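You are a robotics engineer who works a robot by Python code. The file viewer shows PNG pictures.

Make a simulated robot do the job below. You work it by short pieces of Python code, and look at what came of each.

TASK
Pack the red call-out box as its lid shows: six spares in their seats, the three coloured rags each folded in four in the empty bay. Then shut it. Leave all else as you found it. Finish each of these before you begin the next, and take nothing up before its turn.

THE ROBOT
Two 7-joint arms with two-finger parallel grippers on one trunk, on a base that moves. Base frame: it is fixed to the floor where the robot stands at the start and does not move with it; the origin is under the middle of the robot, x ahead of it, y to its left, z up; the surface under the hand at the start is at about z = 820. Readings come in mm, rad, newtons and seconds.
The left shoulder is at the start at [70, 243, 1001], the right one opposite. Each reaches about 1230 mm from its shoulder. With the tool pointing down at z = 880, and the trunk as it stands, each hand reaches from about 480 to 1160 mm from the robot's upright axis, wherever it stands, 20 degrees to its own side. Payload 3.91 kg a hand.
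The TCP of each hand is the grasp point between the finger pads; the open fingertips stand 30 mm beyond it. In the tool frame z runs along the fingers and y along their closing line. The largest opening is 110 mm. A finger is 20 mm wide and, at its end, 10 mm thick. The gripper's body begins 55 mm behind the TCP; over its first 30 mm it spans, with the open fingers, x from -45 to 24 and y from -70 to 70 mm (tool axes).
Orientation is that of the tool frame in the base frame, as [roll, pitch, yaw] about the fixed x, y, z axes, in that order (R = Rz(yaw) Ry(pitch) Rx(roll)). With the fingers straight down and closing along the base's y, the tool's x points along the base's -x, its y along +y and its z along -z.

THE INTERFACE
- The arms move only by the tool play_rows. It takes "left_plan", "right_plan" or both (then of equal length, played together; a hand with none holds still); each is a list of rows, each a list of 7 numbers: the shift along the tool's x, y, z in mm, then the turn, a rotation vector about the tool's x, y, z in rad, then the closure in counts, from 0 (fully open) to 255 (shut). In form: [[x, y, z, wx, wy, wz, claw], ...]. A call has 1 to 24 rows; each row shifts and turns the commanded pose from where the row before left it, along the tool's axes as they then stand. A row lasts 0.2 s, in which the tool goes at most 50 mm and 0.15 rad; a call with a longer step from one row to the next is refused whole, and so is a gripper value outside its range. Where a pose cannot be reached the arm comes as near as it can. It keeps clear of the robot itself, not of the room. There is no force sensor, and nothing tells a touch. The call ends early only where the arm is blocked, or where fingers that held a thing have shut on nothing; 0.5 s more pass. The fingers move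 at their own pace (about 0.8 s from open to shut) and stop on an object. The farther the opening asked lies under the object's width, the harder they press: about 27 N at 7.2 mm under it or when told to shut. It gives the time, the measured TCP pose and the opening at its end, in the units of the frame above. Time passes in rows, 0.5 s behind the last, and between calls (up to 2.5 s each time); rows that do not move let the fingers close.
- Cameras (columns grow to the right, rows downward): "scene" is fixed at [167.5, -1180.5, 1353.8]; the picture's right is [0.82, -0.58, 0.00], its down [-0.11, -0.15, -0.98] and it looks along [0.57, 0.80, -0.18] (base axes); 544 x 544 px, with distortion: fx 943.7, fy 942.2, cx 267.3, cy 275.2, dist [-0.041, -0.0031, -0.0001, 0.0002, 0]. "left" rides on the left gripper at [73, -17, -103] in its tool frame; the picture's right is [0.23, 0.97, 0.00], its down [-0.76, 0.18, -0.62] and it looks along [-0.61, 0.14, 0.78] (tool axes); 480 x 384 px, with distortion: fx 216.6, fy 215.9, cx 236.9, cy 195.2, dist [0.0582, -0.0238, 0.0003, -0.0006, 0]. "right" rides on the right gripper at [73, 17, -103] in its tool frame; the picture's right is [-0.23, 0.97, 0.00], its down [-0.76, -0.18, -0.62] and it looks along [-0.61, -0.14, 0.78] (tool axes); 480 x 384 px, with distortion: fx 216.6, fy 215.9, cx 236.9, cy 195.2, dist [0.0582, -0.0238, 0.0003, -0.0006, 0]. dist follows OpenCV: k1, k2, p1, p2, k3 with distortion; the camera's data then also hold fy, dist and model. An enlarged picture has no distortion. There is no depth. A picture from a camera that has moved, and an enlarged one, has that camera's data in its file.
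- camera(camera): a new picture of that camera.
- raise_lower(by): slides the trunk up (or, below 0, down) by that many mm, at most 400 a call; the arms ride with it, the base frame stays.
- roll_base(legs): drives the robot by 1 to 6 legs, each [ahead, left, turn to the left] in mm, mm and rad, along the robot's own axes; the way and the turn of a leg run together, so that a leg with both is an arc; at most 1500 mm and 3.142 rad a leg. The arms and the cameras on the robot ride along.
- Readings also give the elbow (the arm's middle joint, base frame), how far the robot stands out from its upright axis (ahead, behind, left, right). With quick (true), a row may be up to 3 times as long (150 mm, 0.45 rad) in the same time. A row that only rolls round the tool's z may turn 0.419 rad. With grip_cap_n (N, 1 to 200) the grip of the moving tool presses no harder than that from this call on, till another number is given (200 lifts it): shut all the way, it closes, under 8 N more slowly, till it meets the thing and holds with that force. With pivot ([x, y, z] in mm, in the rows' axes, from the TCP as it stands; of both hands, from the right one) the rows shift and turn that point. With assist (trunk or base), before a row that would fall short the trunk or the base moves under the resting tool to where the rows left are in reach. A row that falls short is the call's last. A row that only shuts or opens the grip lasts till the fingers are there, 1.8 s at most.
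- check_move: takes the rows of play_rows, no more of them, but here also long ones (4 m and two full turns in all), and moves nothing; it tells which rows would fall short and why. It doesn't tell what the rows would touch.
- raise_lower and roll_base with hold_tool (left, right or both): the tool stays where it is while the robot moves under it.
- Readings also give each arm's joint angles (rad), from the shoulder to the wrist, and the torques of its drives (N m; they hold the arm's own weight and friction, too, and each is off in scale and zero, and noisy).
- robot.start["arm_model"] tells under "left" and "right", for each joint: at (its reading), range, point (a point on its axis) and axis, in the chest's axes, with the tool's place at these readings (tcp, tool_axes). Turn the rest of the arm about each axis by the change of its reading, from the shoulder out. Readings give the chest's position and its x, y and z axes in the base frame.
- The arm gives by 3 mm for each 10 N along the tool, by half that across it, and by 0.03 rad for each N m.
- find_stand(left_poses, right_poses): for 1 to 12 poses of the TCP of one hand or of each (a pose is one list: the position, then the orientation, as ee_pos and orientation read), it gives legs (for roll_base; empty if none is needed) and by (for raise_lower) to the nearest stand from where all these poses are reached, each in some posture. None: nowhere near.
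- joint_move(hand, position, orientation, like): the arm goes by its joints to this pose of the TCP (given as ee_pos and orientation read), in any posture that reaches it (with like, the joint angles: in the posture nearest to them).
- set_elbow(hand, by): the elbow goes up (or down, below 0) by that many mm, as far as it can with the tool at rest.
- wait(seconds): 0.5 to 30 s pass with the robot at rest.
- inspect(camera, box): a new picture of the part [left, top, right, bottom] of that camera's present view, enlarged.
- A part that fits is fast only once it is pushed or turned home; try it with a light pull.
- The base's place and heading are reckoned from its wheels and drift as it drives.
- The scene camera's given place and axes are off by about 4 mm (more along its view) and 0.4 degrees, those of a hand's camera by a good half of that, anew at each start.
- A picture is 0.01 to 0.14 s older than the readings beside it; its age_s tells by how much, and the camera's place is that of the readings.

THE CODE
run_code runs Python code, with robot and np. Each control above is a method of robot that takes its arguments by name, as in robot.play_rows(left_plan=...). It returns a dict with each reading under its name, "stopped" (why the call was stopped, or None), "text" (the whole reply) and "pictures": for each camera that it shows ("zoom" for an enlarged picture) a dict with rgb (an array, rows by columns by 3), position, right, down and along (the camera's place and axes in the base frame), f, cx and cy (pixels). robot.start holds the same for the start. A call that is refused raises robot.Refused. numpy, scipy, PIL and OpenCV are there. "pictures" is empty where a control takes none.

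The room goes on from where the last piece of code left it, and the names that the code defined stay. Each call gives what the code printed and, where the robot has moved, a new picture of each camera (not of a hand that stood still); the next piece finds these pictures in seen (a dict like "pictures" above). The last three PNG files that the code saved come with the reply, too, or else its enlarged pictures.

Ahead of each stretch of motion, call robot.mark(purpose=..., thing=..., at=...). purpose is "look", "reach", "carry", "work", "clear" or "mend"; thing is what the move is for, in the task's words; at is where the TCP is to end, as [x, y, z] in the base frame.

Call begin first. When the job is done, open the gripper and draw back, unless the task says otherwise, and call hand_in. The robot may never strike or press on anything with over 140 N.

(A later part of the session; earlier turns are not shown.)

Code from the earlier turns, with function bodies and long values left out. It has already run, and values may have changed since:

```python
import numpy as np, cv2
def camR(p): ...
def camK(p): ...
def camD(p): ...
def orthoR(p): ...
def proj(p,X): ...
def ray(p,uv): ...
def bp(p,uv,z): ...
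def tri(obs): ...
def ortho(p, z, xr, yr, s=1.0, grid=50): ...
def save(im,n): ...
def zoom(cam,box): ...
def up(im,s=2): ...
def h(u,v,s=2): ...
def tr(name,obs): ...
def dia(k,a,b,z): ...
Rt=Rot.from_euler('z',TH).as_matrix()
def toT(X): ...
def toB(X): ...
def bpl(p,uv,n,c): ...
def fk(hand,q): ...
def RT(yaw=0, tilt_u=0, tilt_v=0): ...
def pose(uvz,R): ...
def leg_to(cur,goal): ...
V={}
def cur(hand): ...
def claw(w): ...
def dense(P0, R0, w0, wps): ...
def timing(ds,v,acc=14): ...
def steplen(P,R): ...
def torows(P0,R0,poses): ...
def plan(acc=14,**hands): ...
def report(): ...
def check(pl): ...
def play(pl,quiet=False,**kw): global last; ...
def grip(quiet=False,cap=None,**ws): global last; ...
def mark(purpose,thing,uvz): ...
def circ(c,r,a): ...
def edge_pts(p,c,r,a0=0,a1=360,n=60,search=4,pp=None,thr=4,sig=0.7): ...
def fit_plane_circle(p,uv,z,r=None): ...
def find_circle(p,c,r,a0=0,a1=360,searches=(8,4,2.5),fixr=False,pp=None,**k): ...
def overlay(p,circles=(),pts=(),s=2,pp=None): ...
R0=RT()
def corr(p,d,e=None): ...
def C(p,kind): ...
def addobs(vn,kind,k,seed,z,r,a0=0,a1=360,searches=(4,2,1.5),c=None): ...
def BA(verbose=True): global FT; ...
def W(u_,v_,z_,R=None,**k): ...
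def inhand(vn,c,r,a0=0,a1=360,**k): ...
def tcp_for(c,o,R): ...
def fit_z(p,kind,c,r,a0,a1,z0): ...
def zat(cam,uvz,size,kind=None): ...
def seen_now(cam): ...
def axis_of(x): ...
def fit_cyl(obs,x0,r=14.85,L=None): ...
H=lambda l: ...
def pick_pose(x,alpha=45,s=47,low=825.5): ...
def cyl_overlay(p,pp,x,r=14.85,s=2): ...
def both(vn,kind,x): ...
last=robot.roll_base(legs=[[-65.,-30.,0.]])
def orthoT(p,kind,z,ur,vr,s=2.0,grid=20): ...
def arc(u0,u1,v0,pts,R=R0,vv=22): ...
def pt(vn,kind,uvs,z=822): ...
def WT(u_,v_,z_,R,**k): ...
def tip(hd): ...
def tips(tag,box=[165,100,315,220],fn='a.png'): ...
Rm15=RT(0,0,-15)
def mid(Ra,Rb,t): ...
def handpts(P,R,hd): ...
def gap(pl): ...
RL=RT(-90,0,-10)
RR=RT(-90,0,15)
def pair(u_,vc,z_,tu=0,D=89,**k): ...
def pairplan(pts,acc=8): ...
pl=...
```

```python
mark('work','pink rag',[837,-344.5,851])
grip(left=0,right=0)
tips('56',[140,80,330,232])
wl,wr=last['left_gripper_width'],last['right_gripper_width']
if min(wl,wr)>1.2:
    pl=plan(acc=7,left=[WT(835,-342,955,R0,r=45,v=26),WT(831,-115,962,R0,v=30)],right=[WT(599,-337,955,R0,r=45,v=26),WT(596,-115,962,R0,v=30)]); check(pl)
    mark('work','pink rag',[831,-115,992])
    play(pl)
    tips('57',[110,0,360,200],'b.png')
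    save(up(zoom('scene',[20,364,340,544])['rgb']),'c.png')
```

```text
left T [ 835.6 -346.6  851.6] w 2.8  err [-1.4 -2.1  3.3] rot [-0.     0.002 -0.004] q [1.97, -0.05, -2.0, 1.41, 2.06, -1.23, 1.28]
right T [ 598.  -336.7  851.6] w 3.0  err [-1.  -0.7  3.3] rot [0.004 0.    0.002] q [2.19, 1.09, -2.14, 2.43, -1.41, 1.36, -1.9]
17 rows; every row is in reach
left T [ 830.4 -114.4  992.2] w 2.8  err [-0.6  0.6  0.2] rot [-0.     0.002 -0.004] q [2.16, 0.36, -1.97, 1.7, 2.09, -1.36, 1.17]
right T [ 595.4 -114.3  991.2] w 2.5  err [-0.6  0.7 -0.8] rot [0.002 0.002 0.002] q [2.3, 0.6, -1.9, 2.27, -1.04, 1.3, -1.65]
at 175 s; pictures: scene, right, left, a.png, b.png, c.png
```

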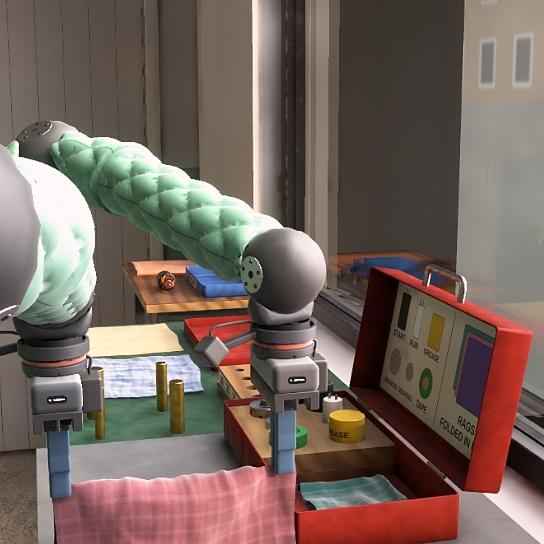

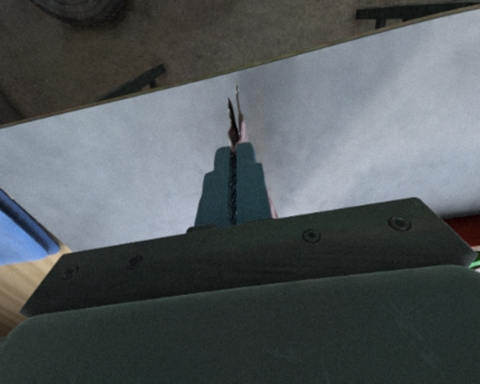

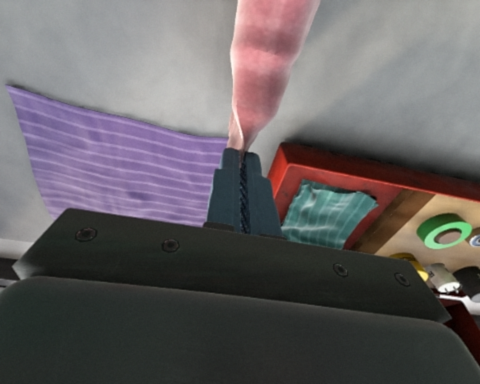

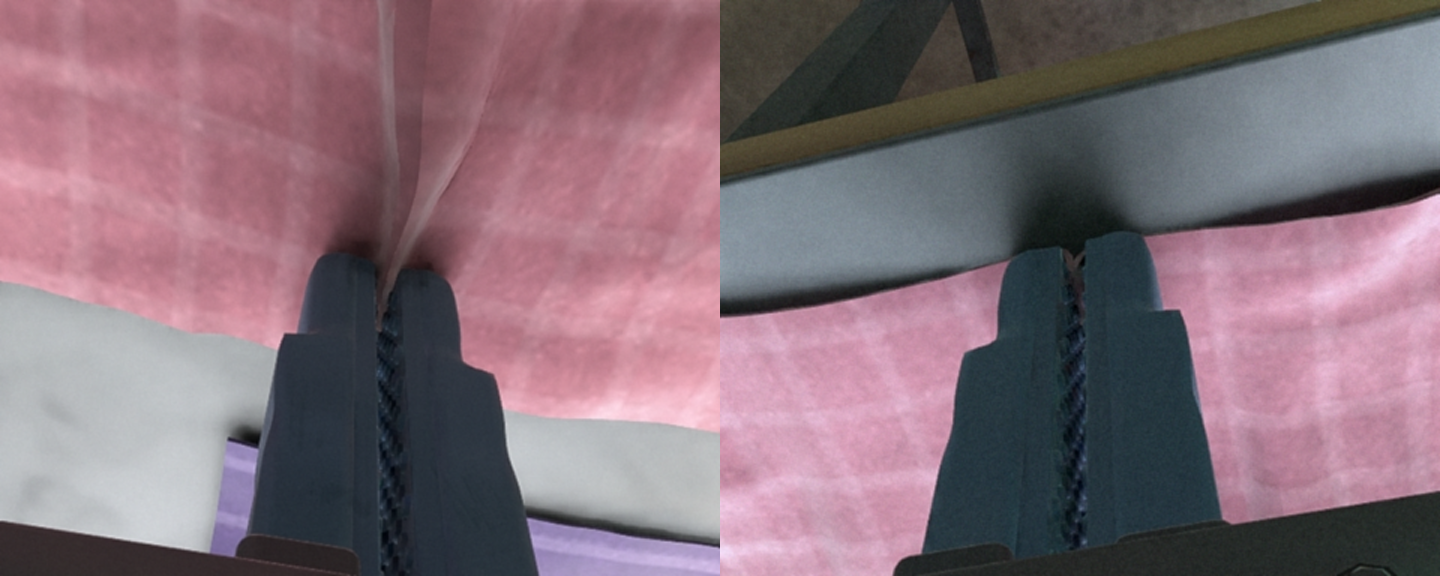

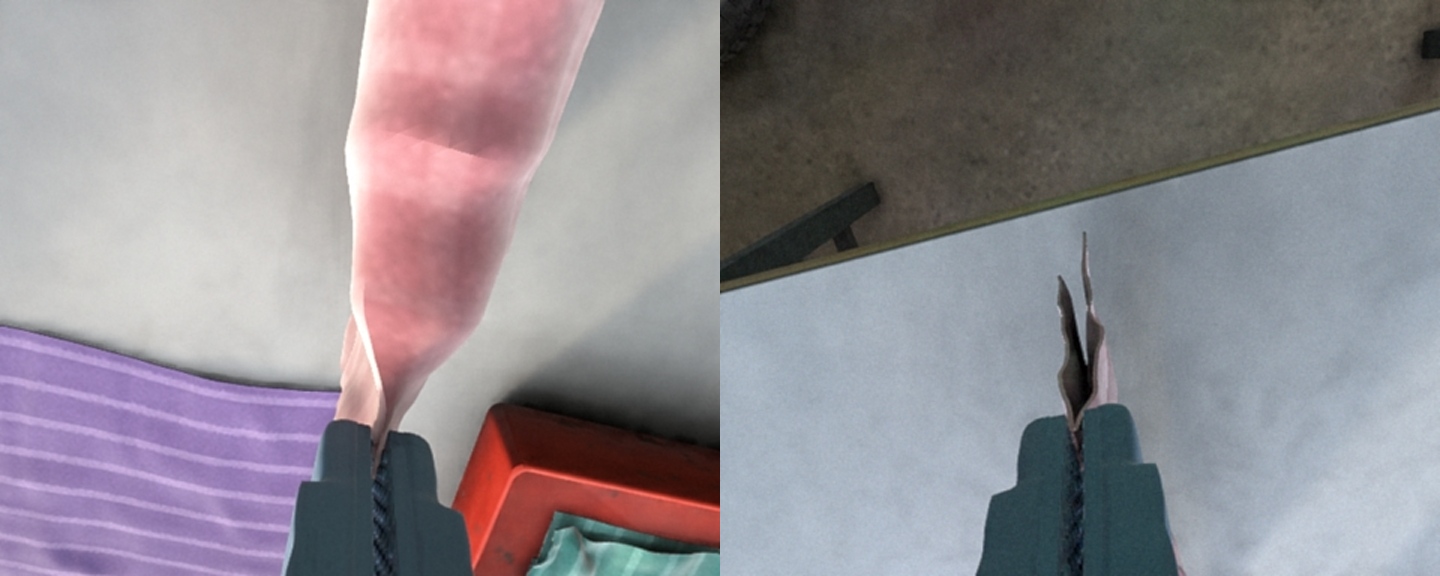

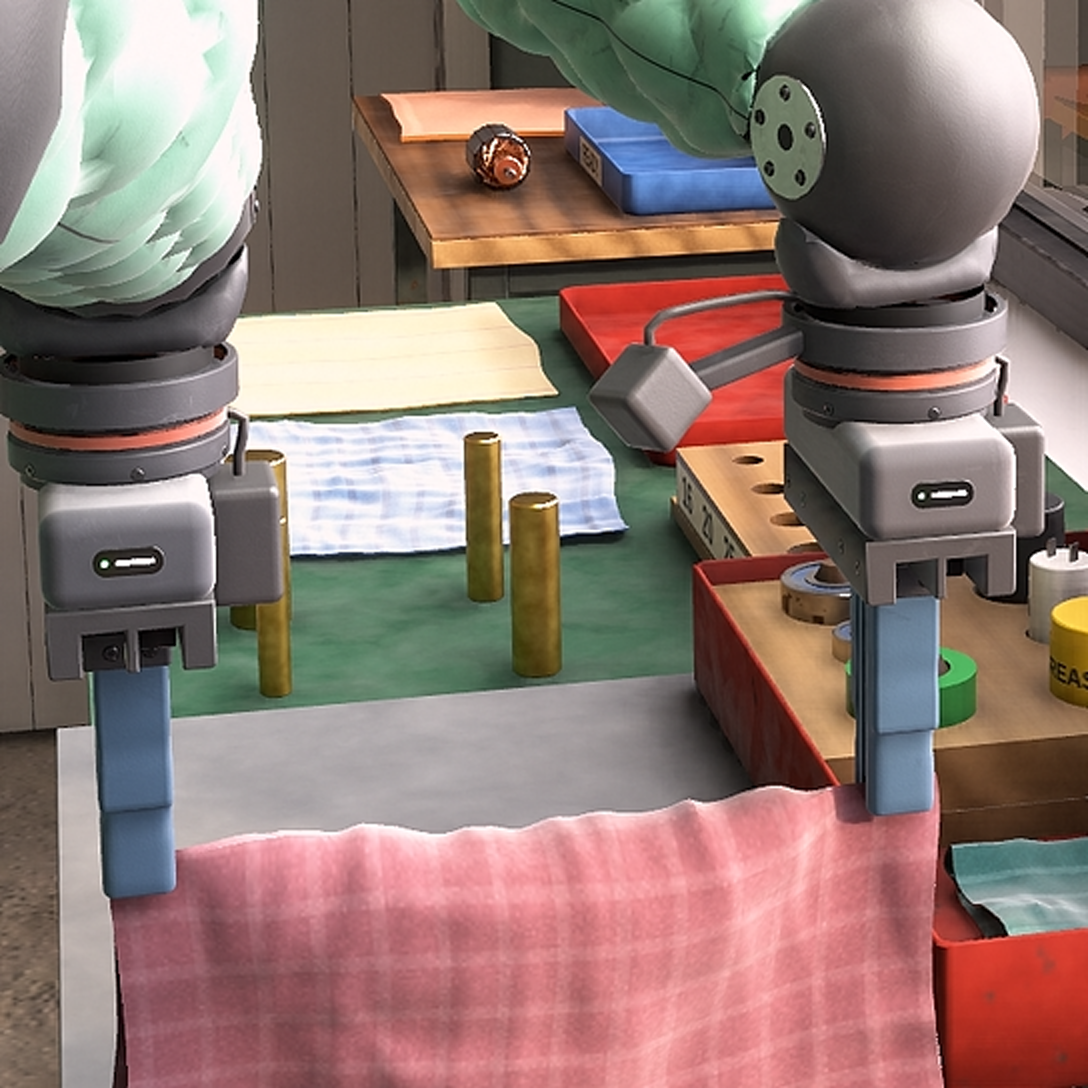

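```python
def lay1(uf,un):
    pts=[(-78,934,0,20,16),(-30,918,-3,25,16),(25,876,-9,25,16),(54,840,-13,12,14),(68,828,-15,0,10)]
    return plan(acc=6,left=[WT(uf,v_,z_,RT(0,0,t),r=r,v=s) for v_,z_,t,r,s in pts],right=[WT(un,v_,z_,RT(0,0,t),r=r,v=s) for v_,z_,t,r,s in pts])
pl=lay1(831,596); check(pl)
mark('work','pink rag',[831,76,857])
play(pl)
tips('58',[60,40,360,280],'a.png')
save(up(zoom('scene',[20,404,300,544])['rgb']),'c.png')
```

```text
19 rows; every row is in reach
left T [831.4  75.  857. ] w 2.8  err [ 0.4 -0.7  0. ] rot [ 0.     0.004 -0.005] q [2.01, 0.77, -2.05, 1.9, 1.96, -1.1, 0.97]
right T [595.   76.9 856.1] w 2.5  err [-1.   1.1 -0.9] rot [0.002 0.002 0.   ] q [2.16, 0.05, -1.98, 2.02, -1.1, 1.28, -1.43]
at 180 s; pictures: scene, right, left, a.png, c.png
```

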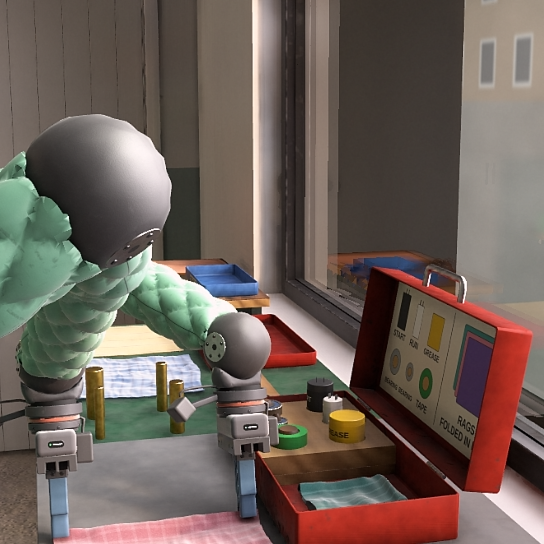

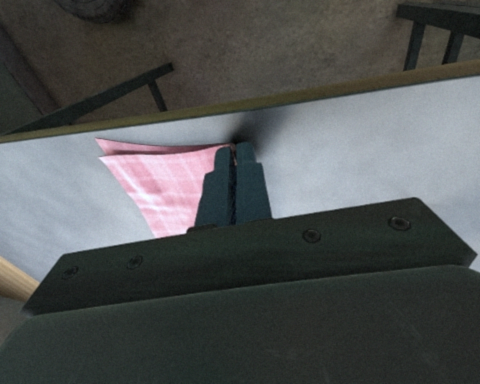

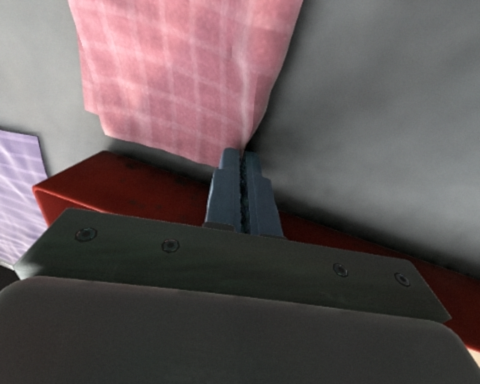

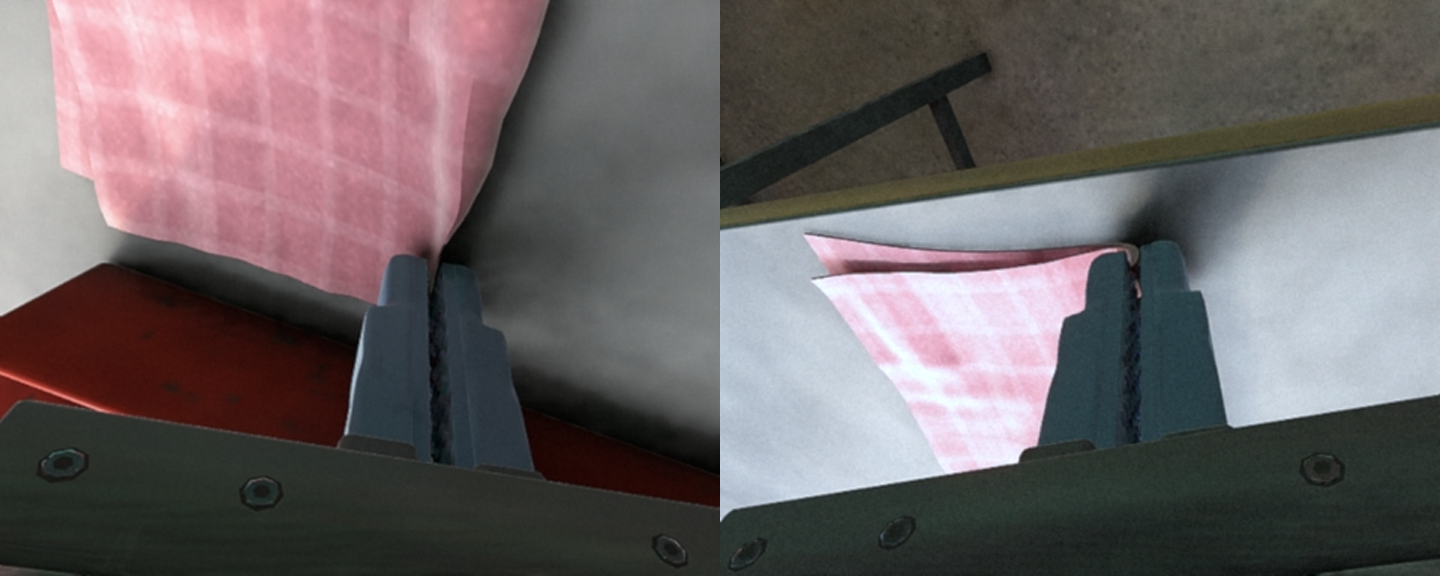

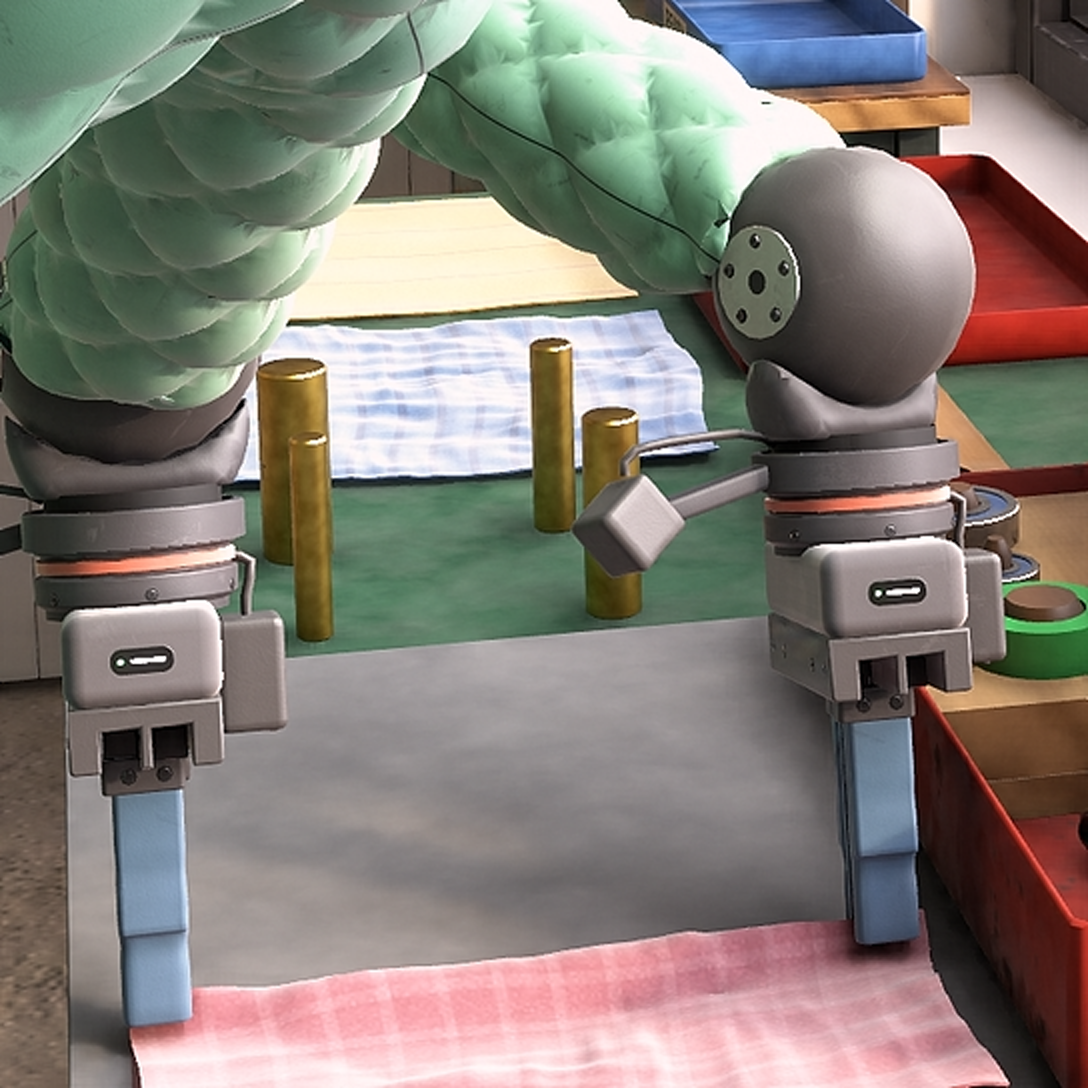

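```python
def to_fold2(name,uf,un):
    mark('clear',name,[uf,100,862])
    play(plan(acc=4,left=[WT(uf,78,828.5,Rm15,w=26,v=4),WT(uf,92,833,Rm15,v=6)],right=[WT(un,78,828.5,Rm15,w=26,v=4),WT(un,92,833,Rm15,v=6)]),quiet=True)
    pl=plan(left=[WT(815,100,905,mid(Rm15,RL,.1),r=40),WT(775,110,935,mid(Rm15,RL,.55),r=40),WT(720,85,930,RL,w=32)],
            right=[WT(598,75,905,mid(Rm15,RR,.1),r=40),WT(625,-40,935,mid(Rm15,RR,.55),r=40),WT(713,-45,930,RR,w=32)])
    assert gap(pl).min()>20
    mark('reach',name,[714,69,851]); play(pl)
    a=seen_now('left'); b=seen_now('right')
    save(np.hstack([orthoT(a,'left',823,(560,880),(-90,110),3),orthoT(b,'right',823,(560,880),(-90,110),3)]),'a.png')
    return a,b
V['L59'],V['R59']=to_fold2('pink rag',831,596)
```

```text
left T [720.   91.1 959.8] w 32.0  err [0.  0.9 0.3] rot [-0.008 -0.002 -0.005] q [2.05, 0.91, -1.82, 2.12, 1.95, -1.36, -0.41]
right T [712.3 -52.1 958.5] w 32.8  err [-0.7  0.6 -0.5] rot [-0.002  0.003 -0.001] q [2.37, 0.45, -2.19, 2.05, -0.87, 0.88, -0.39]
at 186 s; pictures: scene, right, left, a.png
```

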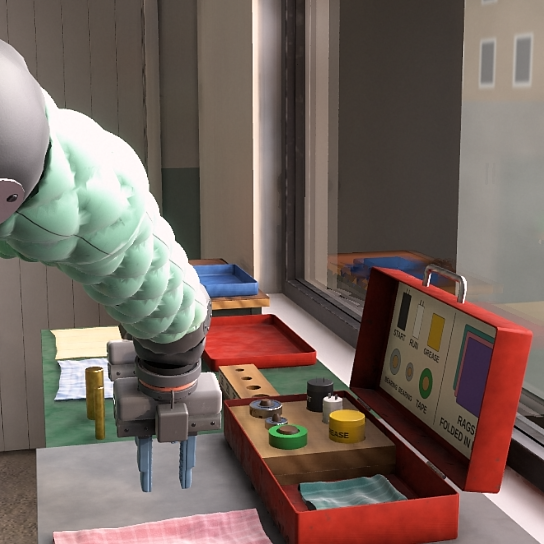

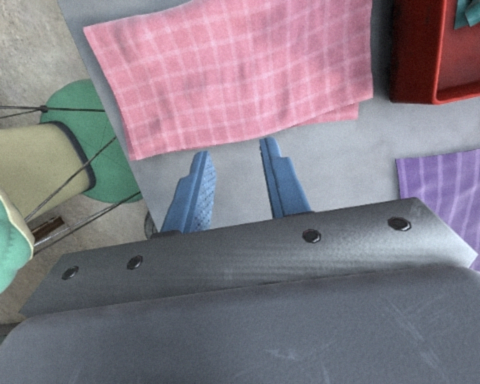

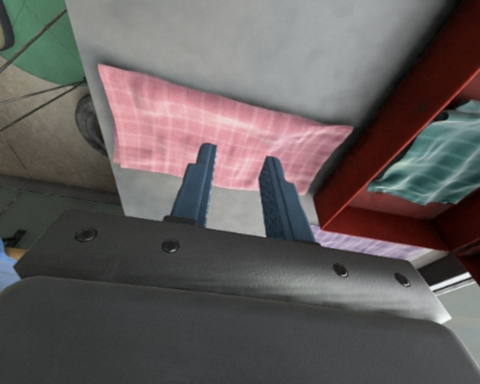

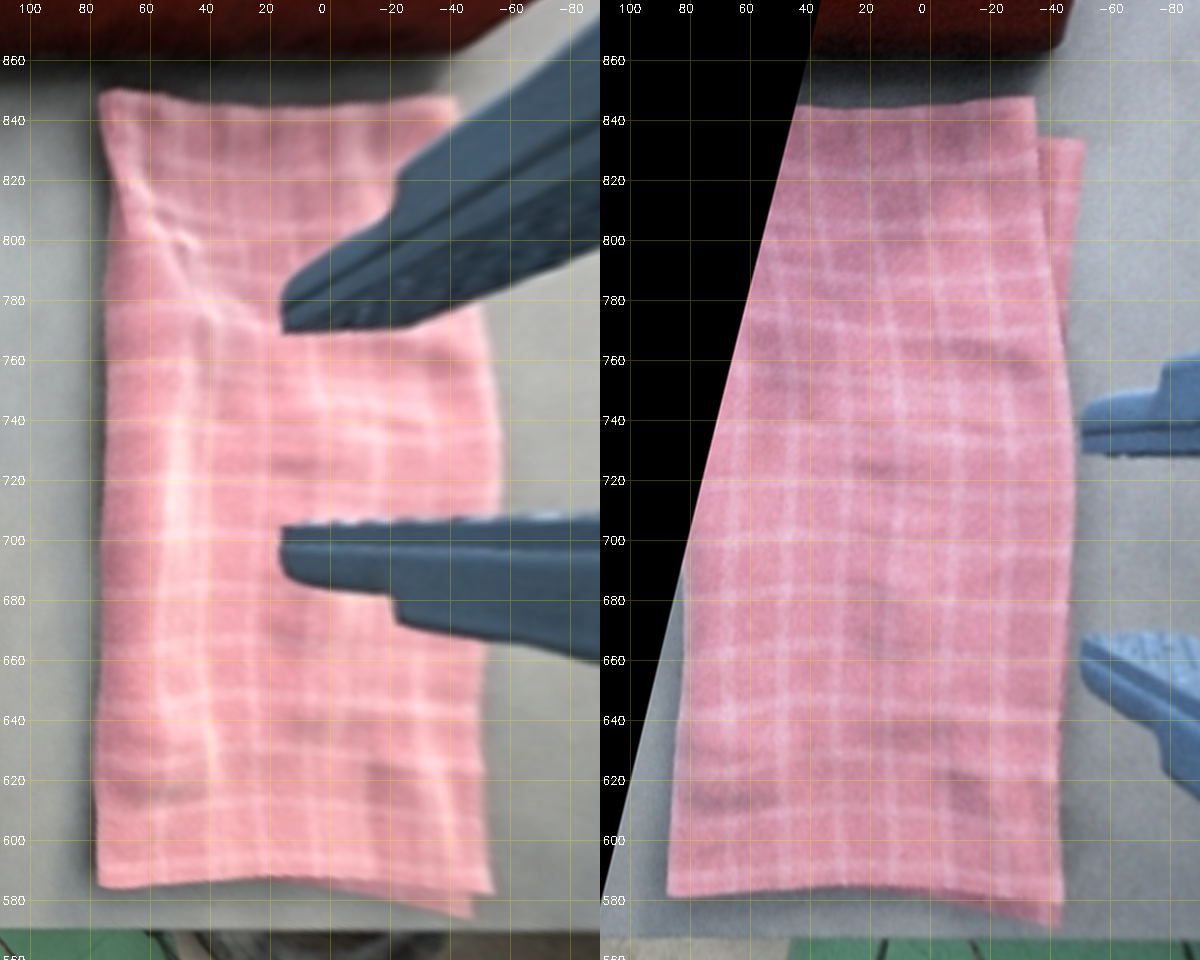

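```python
def pinch2(name,ul,ur,vl,vr):
    pl=plan(left=[WT(ul,vl,842,RL,r=8),WT(ul,vl,820.3,RL,v=10)],right=[WT(ur,vr,843,RR,r=8),WT(ur,vr,820.8,RR,v=10)]); assert gap(pl).min()>15
    mark('reach',name,[ul,vl+5,851]); play(pl)
    mark('work',name,[ul,vl+5,851]); grip(left=0,right=0)
    tips('x',[140,80,330,232],'b.png')
    return last['left_gripper_width'],last['right_gripper_width']
wl,wr=pinch2('pink rag',716,711,62,-27.5)
if min(wl,wr)>2.5:
    pl=pairplan([pair(714,17.5,950,0,r=45,v=26),pair(800,50,1025,0,r=45,v=26),pair(900,70,1018,0,v=20)],acc=6); check(pl)
    mark('carry','pink rag',[1031,119,875])
    play(pl)
    save(up(zoom('scene',[200,344,400,544])['rgb']),'c.png')
    tips('60',[110,0,360,200],'a.png')
```

```text
left T [715.7  67.2 852.8] w 29.0  err [-0.3 -0.   3. ] rot [-0.005 -0.002 -0.003] q [1.94, 0.86, -1.91, 2.17, 1.79, -1.22, -0.34]
right T [709.9 -34.3 853.8] w 30.0  err [-1.1  1.   4. ] rot [-0.004  0.002 -0.002] q [2.28, 0.35, -2.29, 2.08, -1.0, 0.7, -0.31]
left T [715.9  67.1 852.9] w 5.0  err [-0.1 -0.1  3.1] rot [-0.005  0.    -0.003] q [1.94, 0.86, -1.91, 2.17, 1.79, -1.23, -0.34]
right T [709.9 -33.9 853.8] w 4.0  err [-1.1  1.3  4. ] rot [-0.002 -0.002 -0.003] q [2.28, 0.35, -2.29, 2.08, -1.0, 0.69, -0.31]
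19 rows; every row is in reach
left T [ 900.3  120.1 1047.3] w 2.0  err [ 0.3  0.4 -0.2] rot [-0.    -0.    -0.003] q [2.05, 0.74, -1.79, 1.63, 2.03, -1.52, -0.71]
right T [ 899.7   19.  1046.3] w 3.5  err [-0.3  1.3 -1.2] rot [-0.004  0.    -0.002] q [2.23, 0.26, -2.08, 1.48, -0.75, 1.15, -0.63]
at 198 s; pictures: scene, right, left, b.png, c.png, a.png
```

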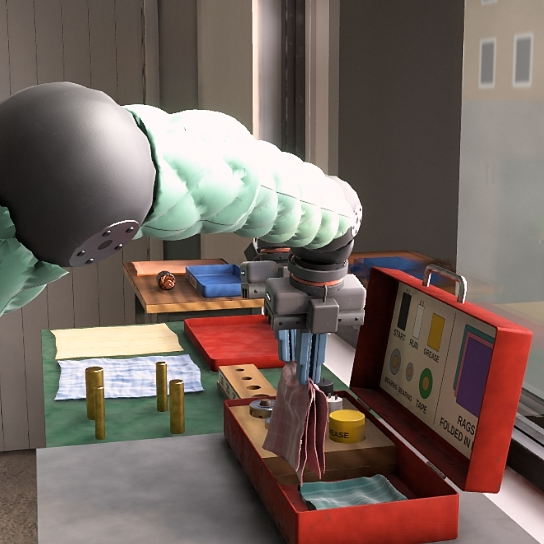

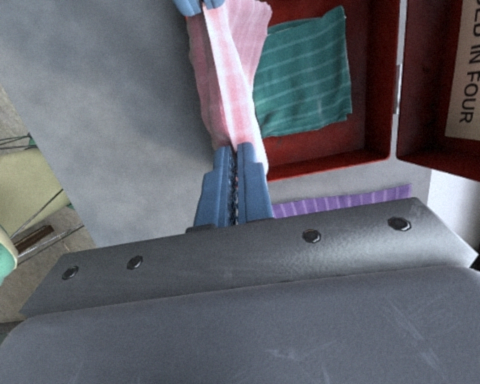

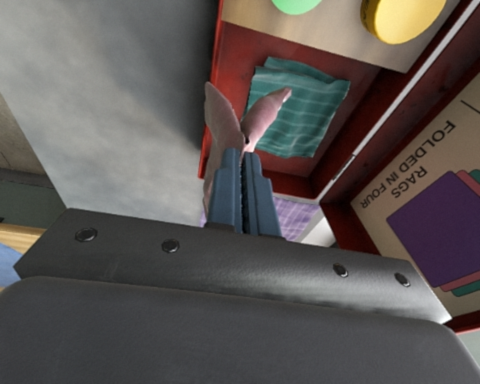

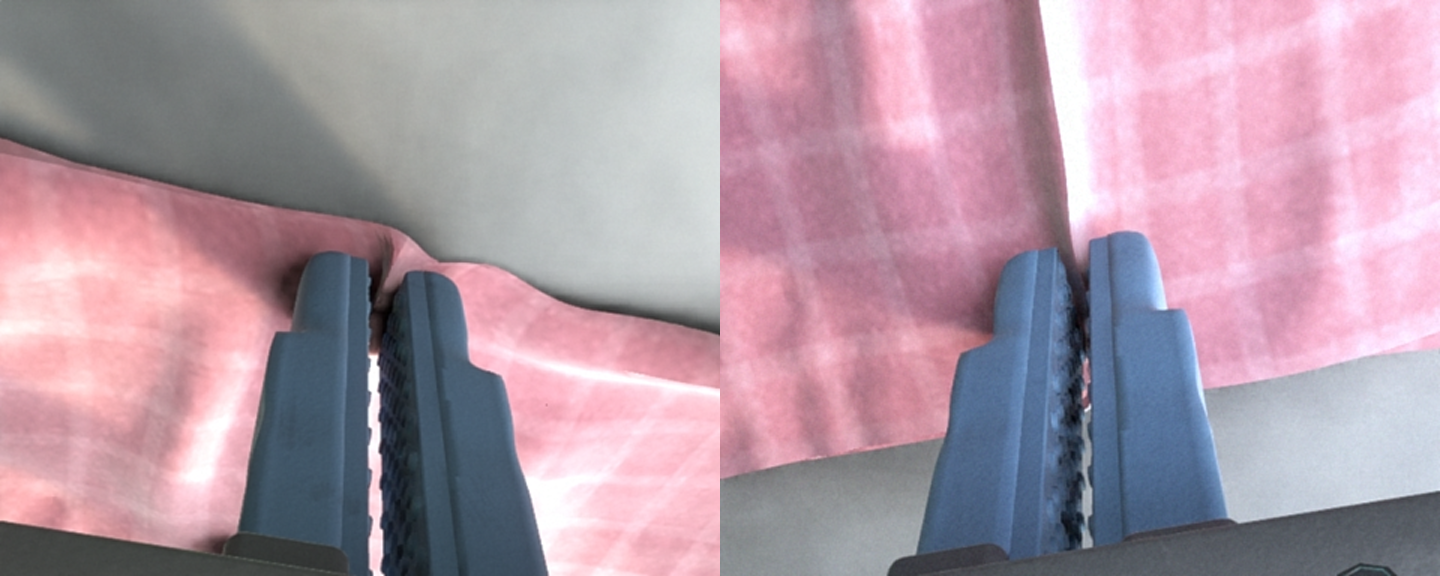

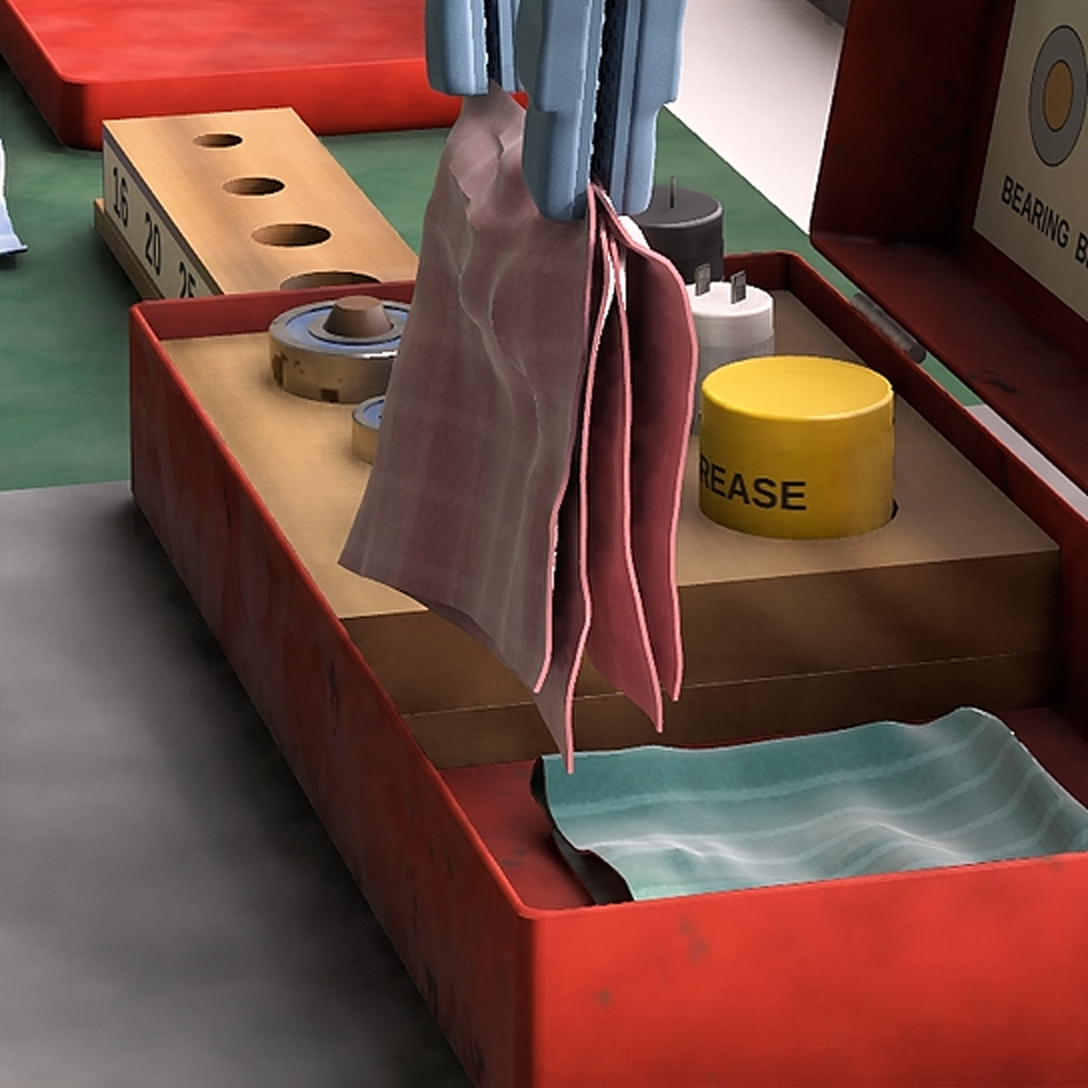

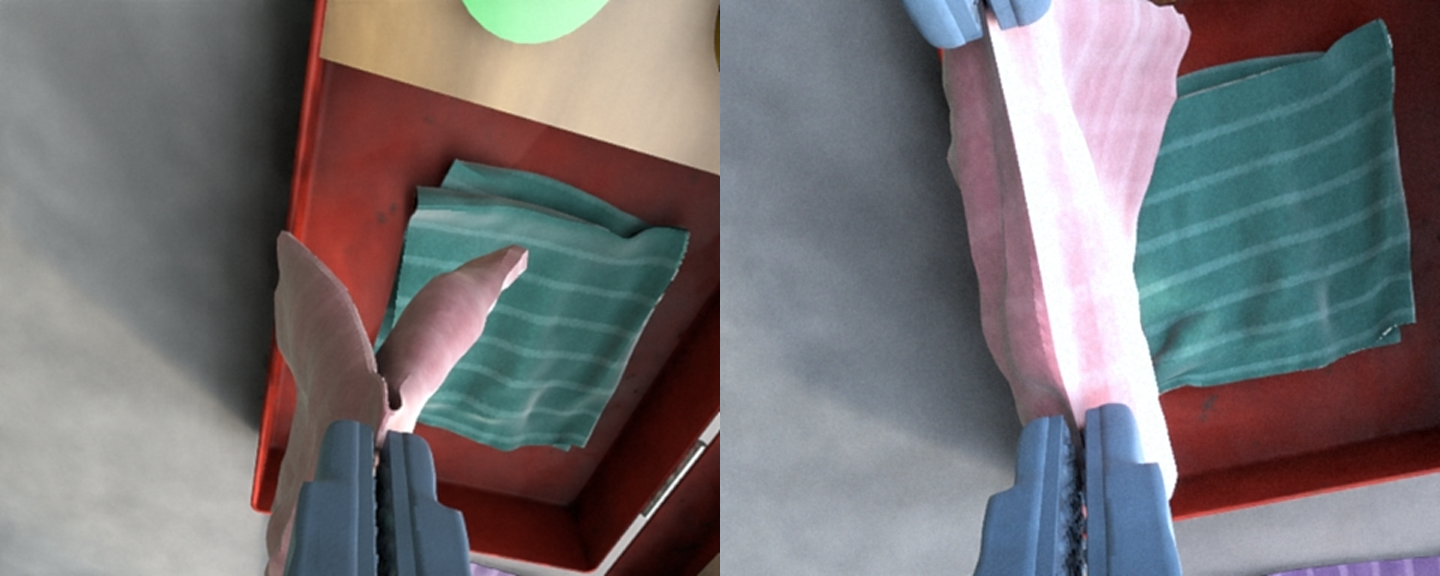

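```python
pl_=C(V['L60z'],'left'); pr_=C(V['R60z'],'right'); S60=zoom('scene',[200,344,400,544]); ps_=C(S60,'scene')
print('far corner',[ (toT(X).round(0),r) for X,r in [tri([(pl_,h(523,250,1.5)),(pr_,h(1185-720,20,1.5))])]])
print('near corner',[ (toT(X).round(0),r) for X,r in [tri([(pl_,h(285,232,1.5)),(ps_,h(340,563))])]])
print('free ends',toT(bpl(ps_,[h(537,692),h(570,772),h(660,731),h(675,700)],Rt[:,1],10)).round(0))
print('teal crease',[ (toT(X).round(0),r) for X,r in [tri([(pl_,h(688,230,1.5)),(ps_,h(968,708))]),tri([(pl_,h(418,187,1.5)),(ps_,h(543,757))])]])
```

```text
far corner [(array([947., 131., 913.]), [array([2.7, 0.2]), array([-2.6,  1.9])])]
near corner [(array([865., 113., 899.]), [array([-1.9, -1. ]), array([ 2.2, -0.1])])]
free ends [[885.  10. 905.]
 [893.  10. 885.]
 [914.  10. 892.]
 [918.  10. 899.]]
teal crease [(array([1034.,  129.,  837.]), [array([0.9, 0.6]), array([-1.2,  0.7])]), (array([916., 119., 841.]), [array([2.5, 1.5]), array([-3.6,  0.6])])]
at 199 s; pictures: 349_zoom.png
```

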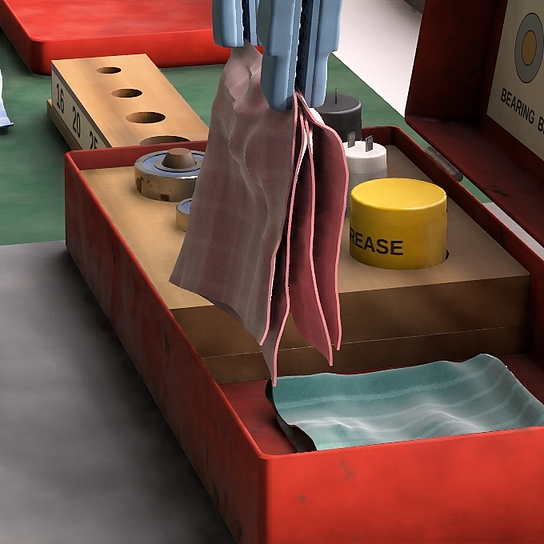

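```python
pl=pairplan([pair(975,70,1005,12,r=40,v=20),pair(1040,70,978,25,v=14)],acc=5); check(pl)
mark('carry','pink rag',[912,119,878])
play(pl); print(toT(last['left_elbow']).round(0),toT(last['right_elbow']).round(0))
S61=zoom('scene',[300,364,480,544]); save(up(S61['rgb']),'c.png')
tips('61',[110,0,360,200],'a.png')
```

```text
13 rows; every row is in reach
left T [1027.9  119.7 1004.7] w 2.0  err [ 0.4 -0.  -0.1] rot [-0.001  0.001  0.001] q [1.97, 0.7, -1.82, 1.54, 1.66, -1.16, -0.76]
right T [1027.4   18.2 1003.7] w 3.5  err [-0.4  0.5 -1.1] rot [0.    0.001 0.   ] q [2.2, 0.19, -2.21, 1.39, -1.06, 0.8, -0.64]
[ 566.  487. 1162.] [ 607. -391. 1298.]
at 203 s; pictures: scene, right, left, c.png, a.png
```

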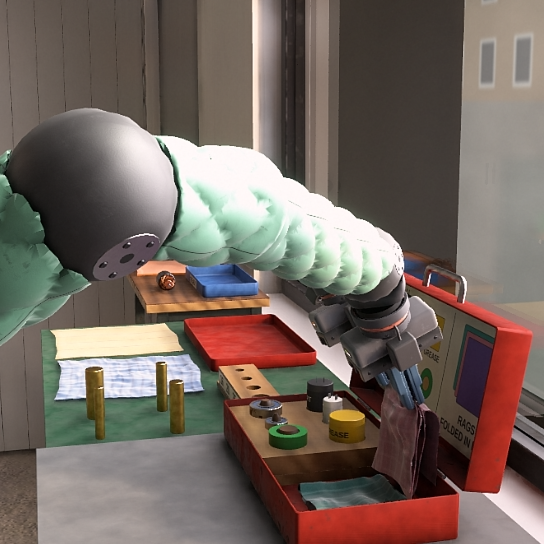

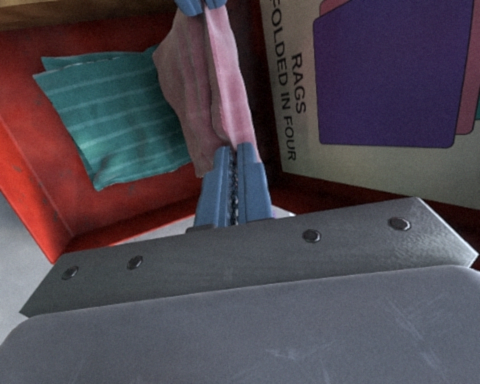

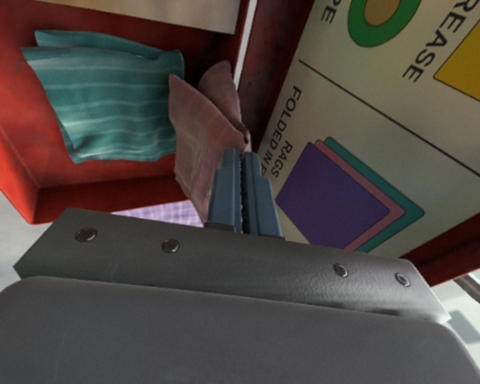

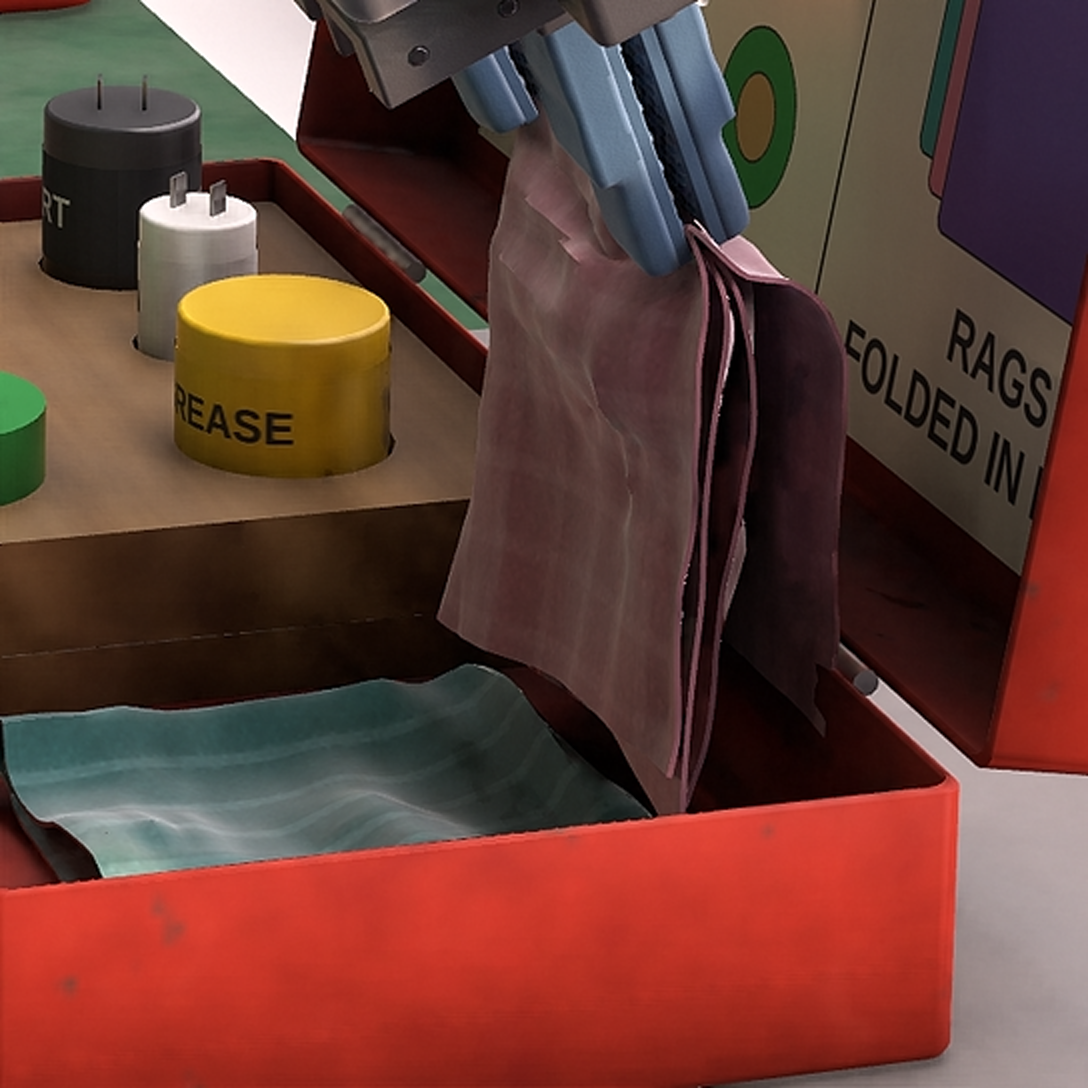

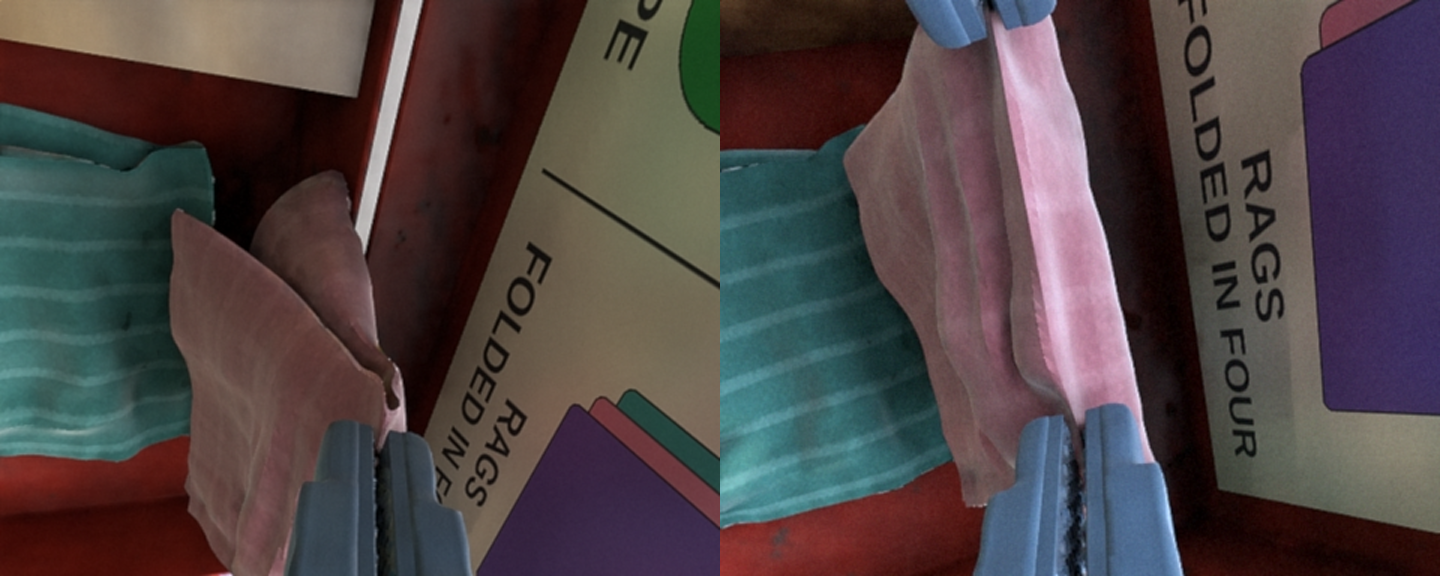

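```python
pl_=C(V['L61z'],'left'); pr_=C(V['R61z'],'right'); ps_=C(S61,'scene')
print('near corner',[ (toT(X).round(0),r) for X,r in [tri([(pl_,h(179,209,1.5)),(ps_,h(439,619))])]])
print('far corner',toT(bp(pl_,[h(338,172,1.5)],868)).round(0))
print('free ends',toT(bpl(ps_,[h(670,777),h(683,812),h(823,735)],Rt[:,1],10)).round(0))
```

```text
near corner [(array([1022.,  116.,  855.]), [array([-1.3, -0.6]), array([ 1.3, -0.4])])]
far corner [[1070.  136.  868.]]
free ends [[1034.   10.  860.]
 [1037.   10.  852.]
 [1069.   10.  866.]]
at 203 s; pictures: none, as the robot has not moved
```

```python
pl=pairplan([pair(1046,70,957,25,r=10,v=10),pair(1006,70,942,24,r=20,v=12),pair(950,70,897,15,r=25,v=13),pair(918,70,862,6,r=12,v=12),pair(904,70,846,2,v=9)],acc=5); check(pl)
mark('carry','pink rag',[904,119,876])
play(pl)
S62=zoom('scene',[270,384,430,544]); save(up(S62['rgb']),'c.png')
tips('62',[140,0,480,272],'a.png')
```

```text
19 rows; every row is in reach
left T [903.8 119.5 875.3] w 2.0  err [ 0.9 -0.2 -0.2] rot [0.001 0.004 0.   ] q [1.9, 0.78, -1.88, 1.73, 1.86, -1.3, -0.68]
right T [902.7  19.  874.1] w 3.5  err [-0.3  1.3 -1.4] rot [0.    0.001 0.   ] q [2.11, 0.24, -2.2, 1.59, -0.89, 0.9, -0.59]
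at 208 s; pictures: scene, right, left, c.png, a.png
```

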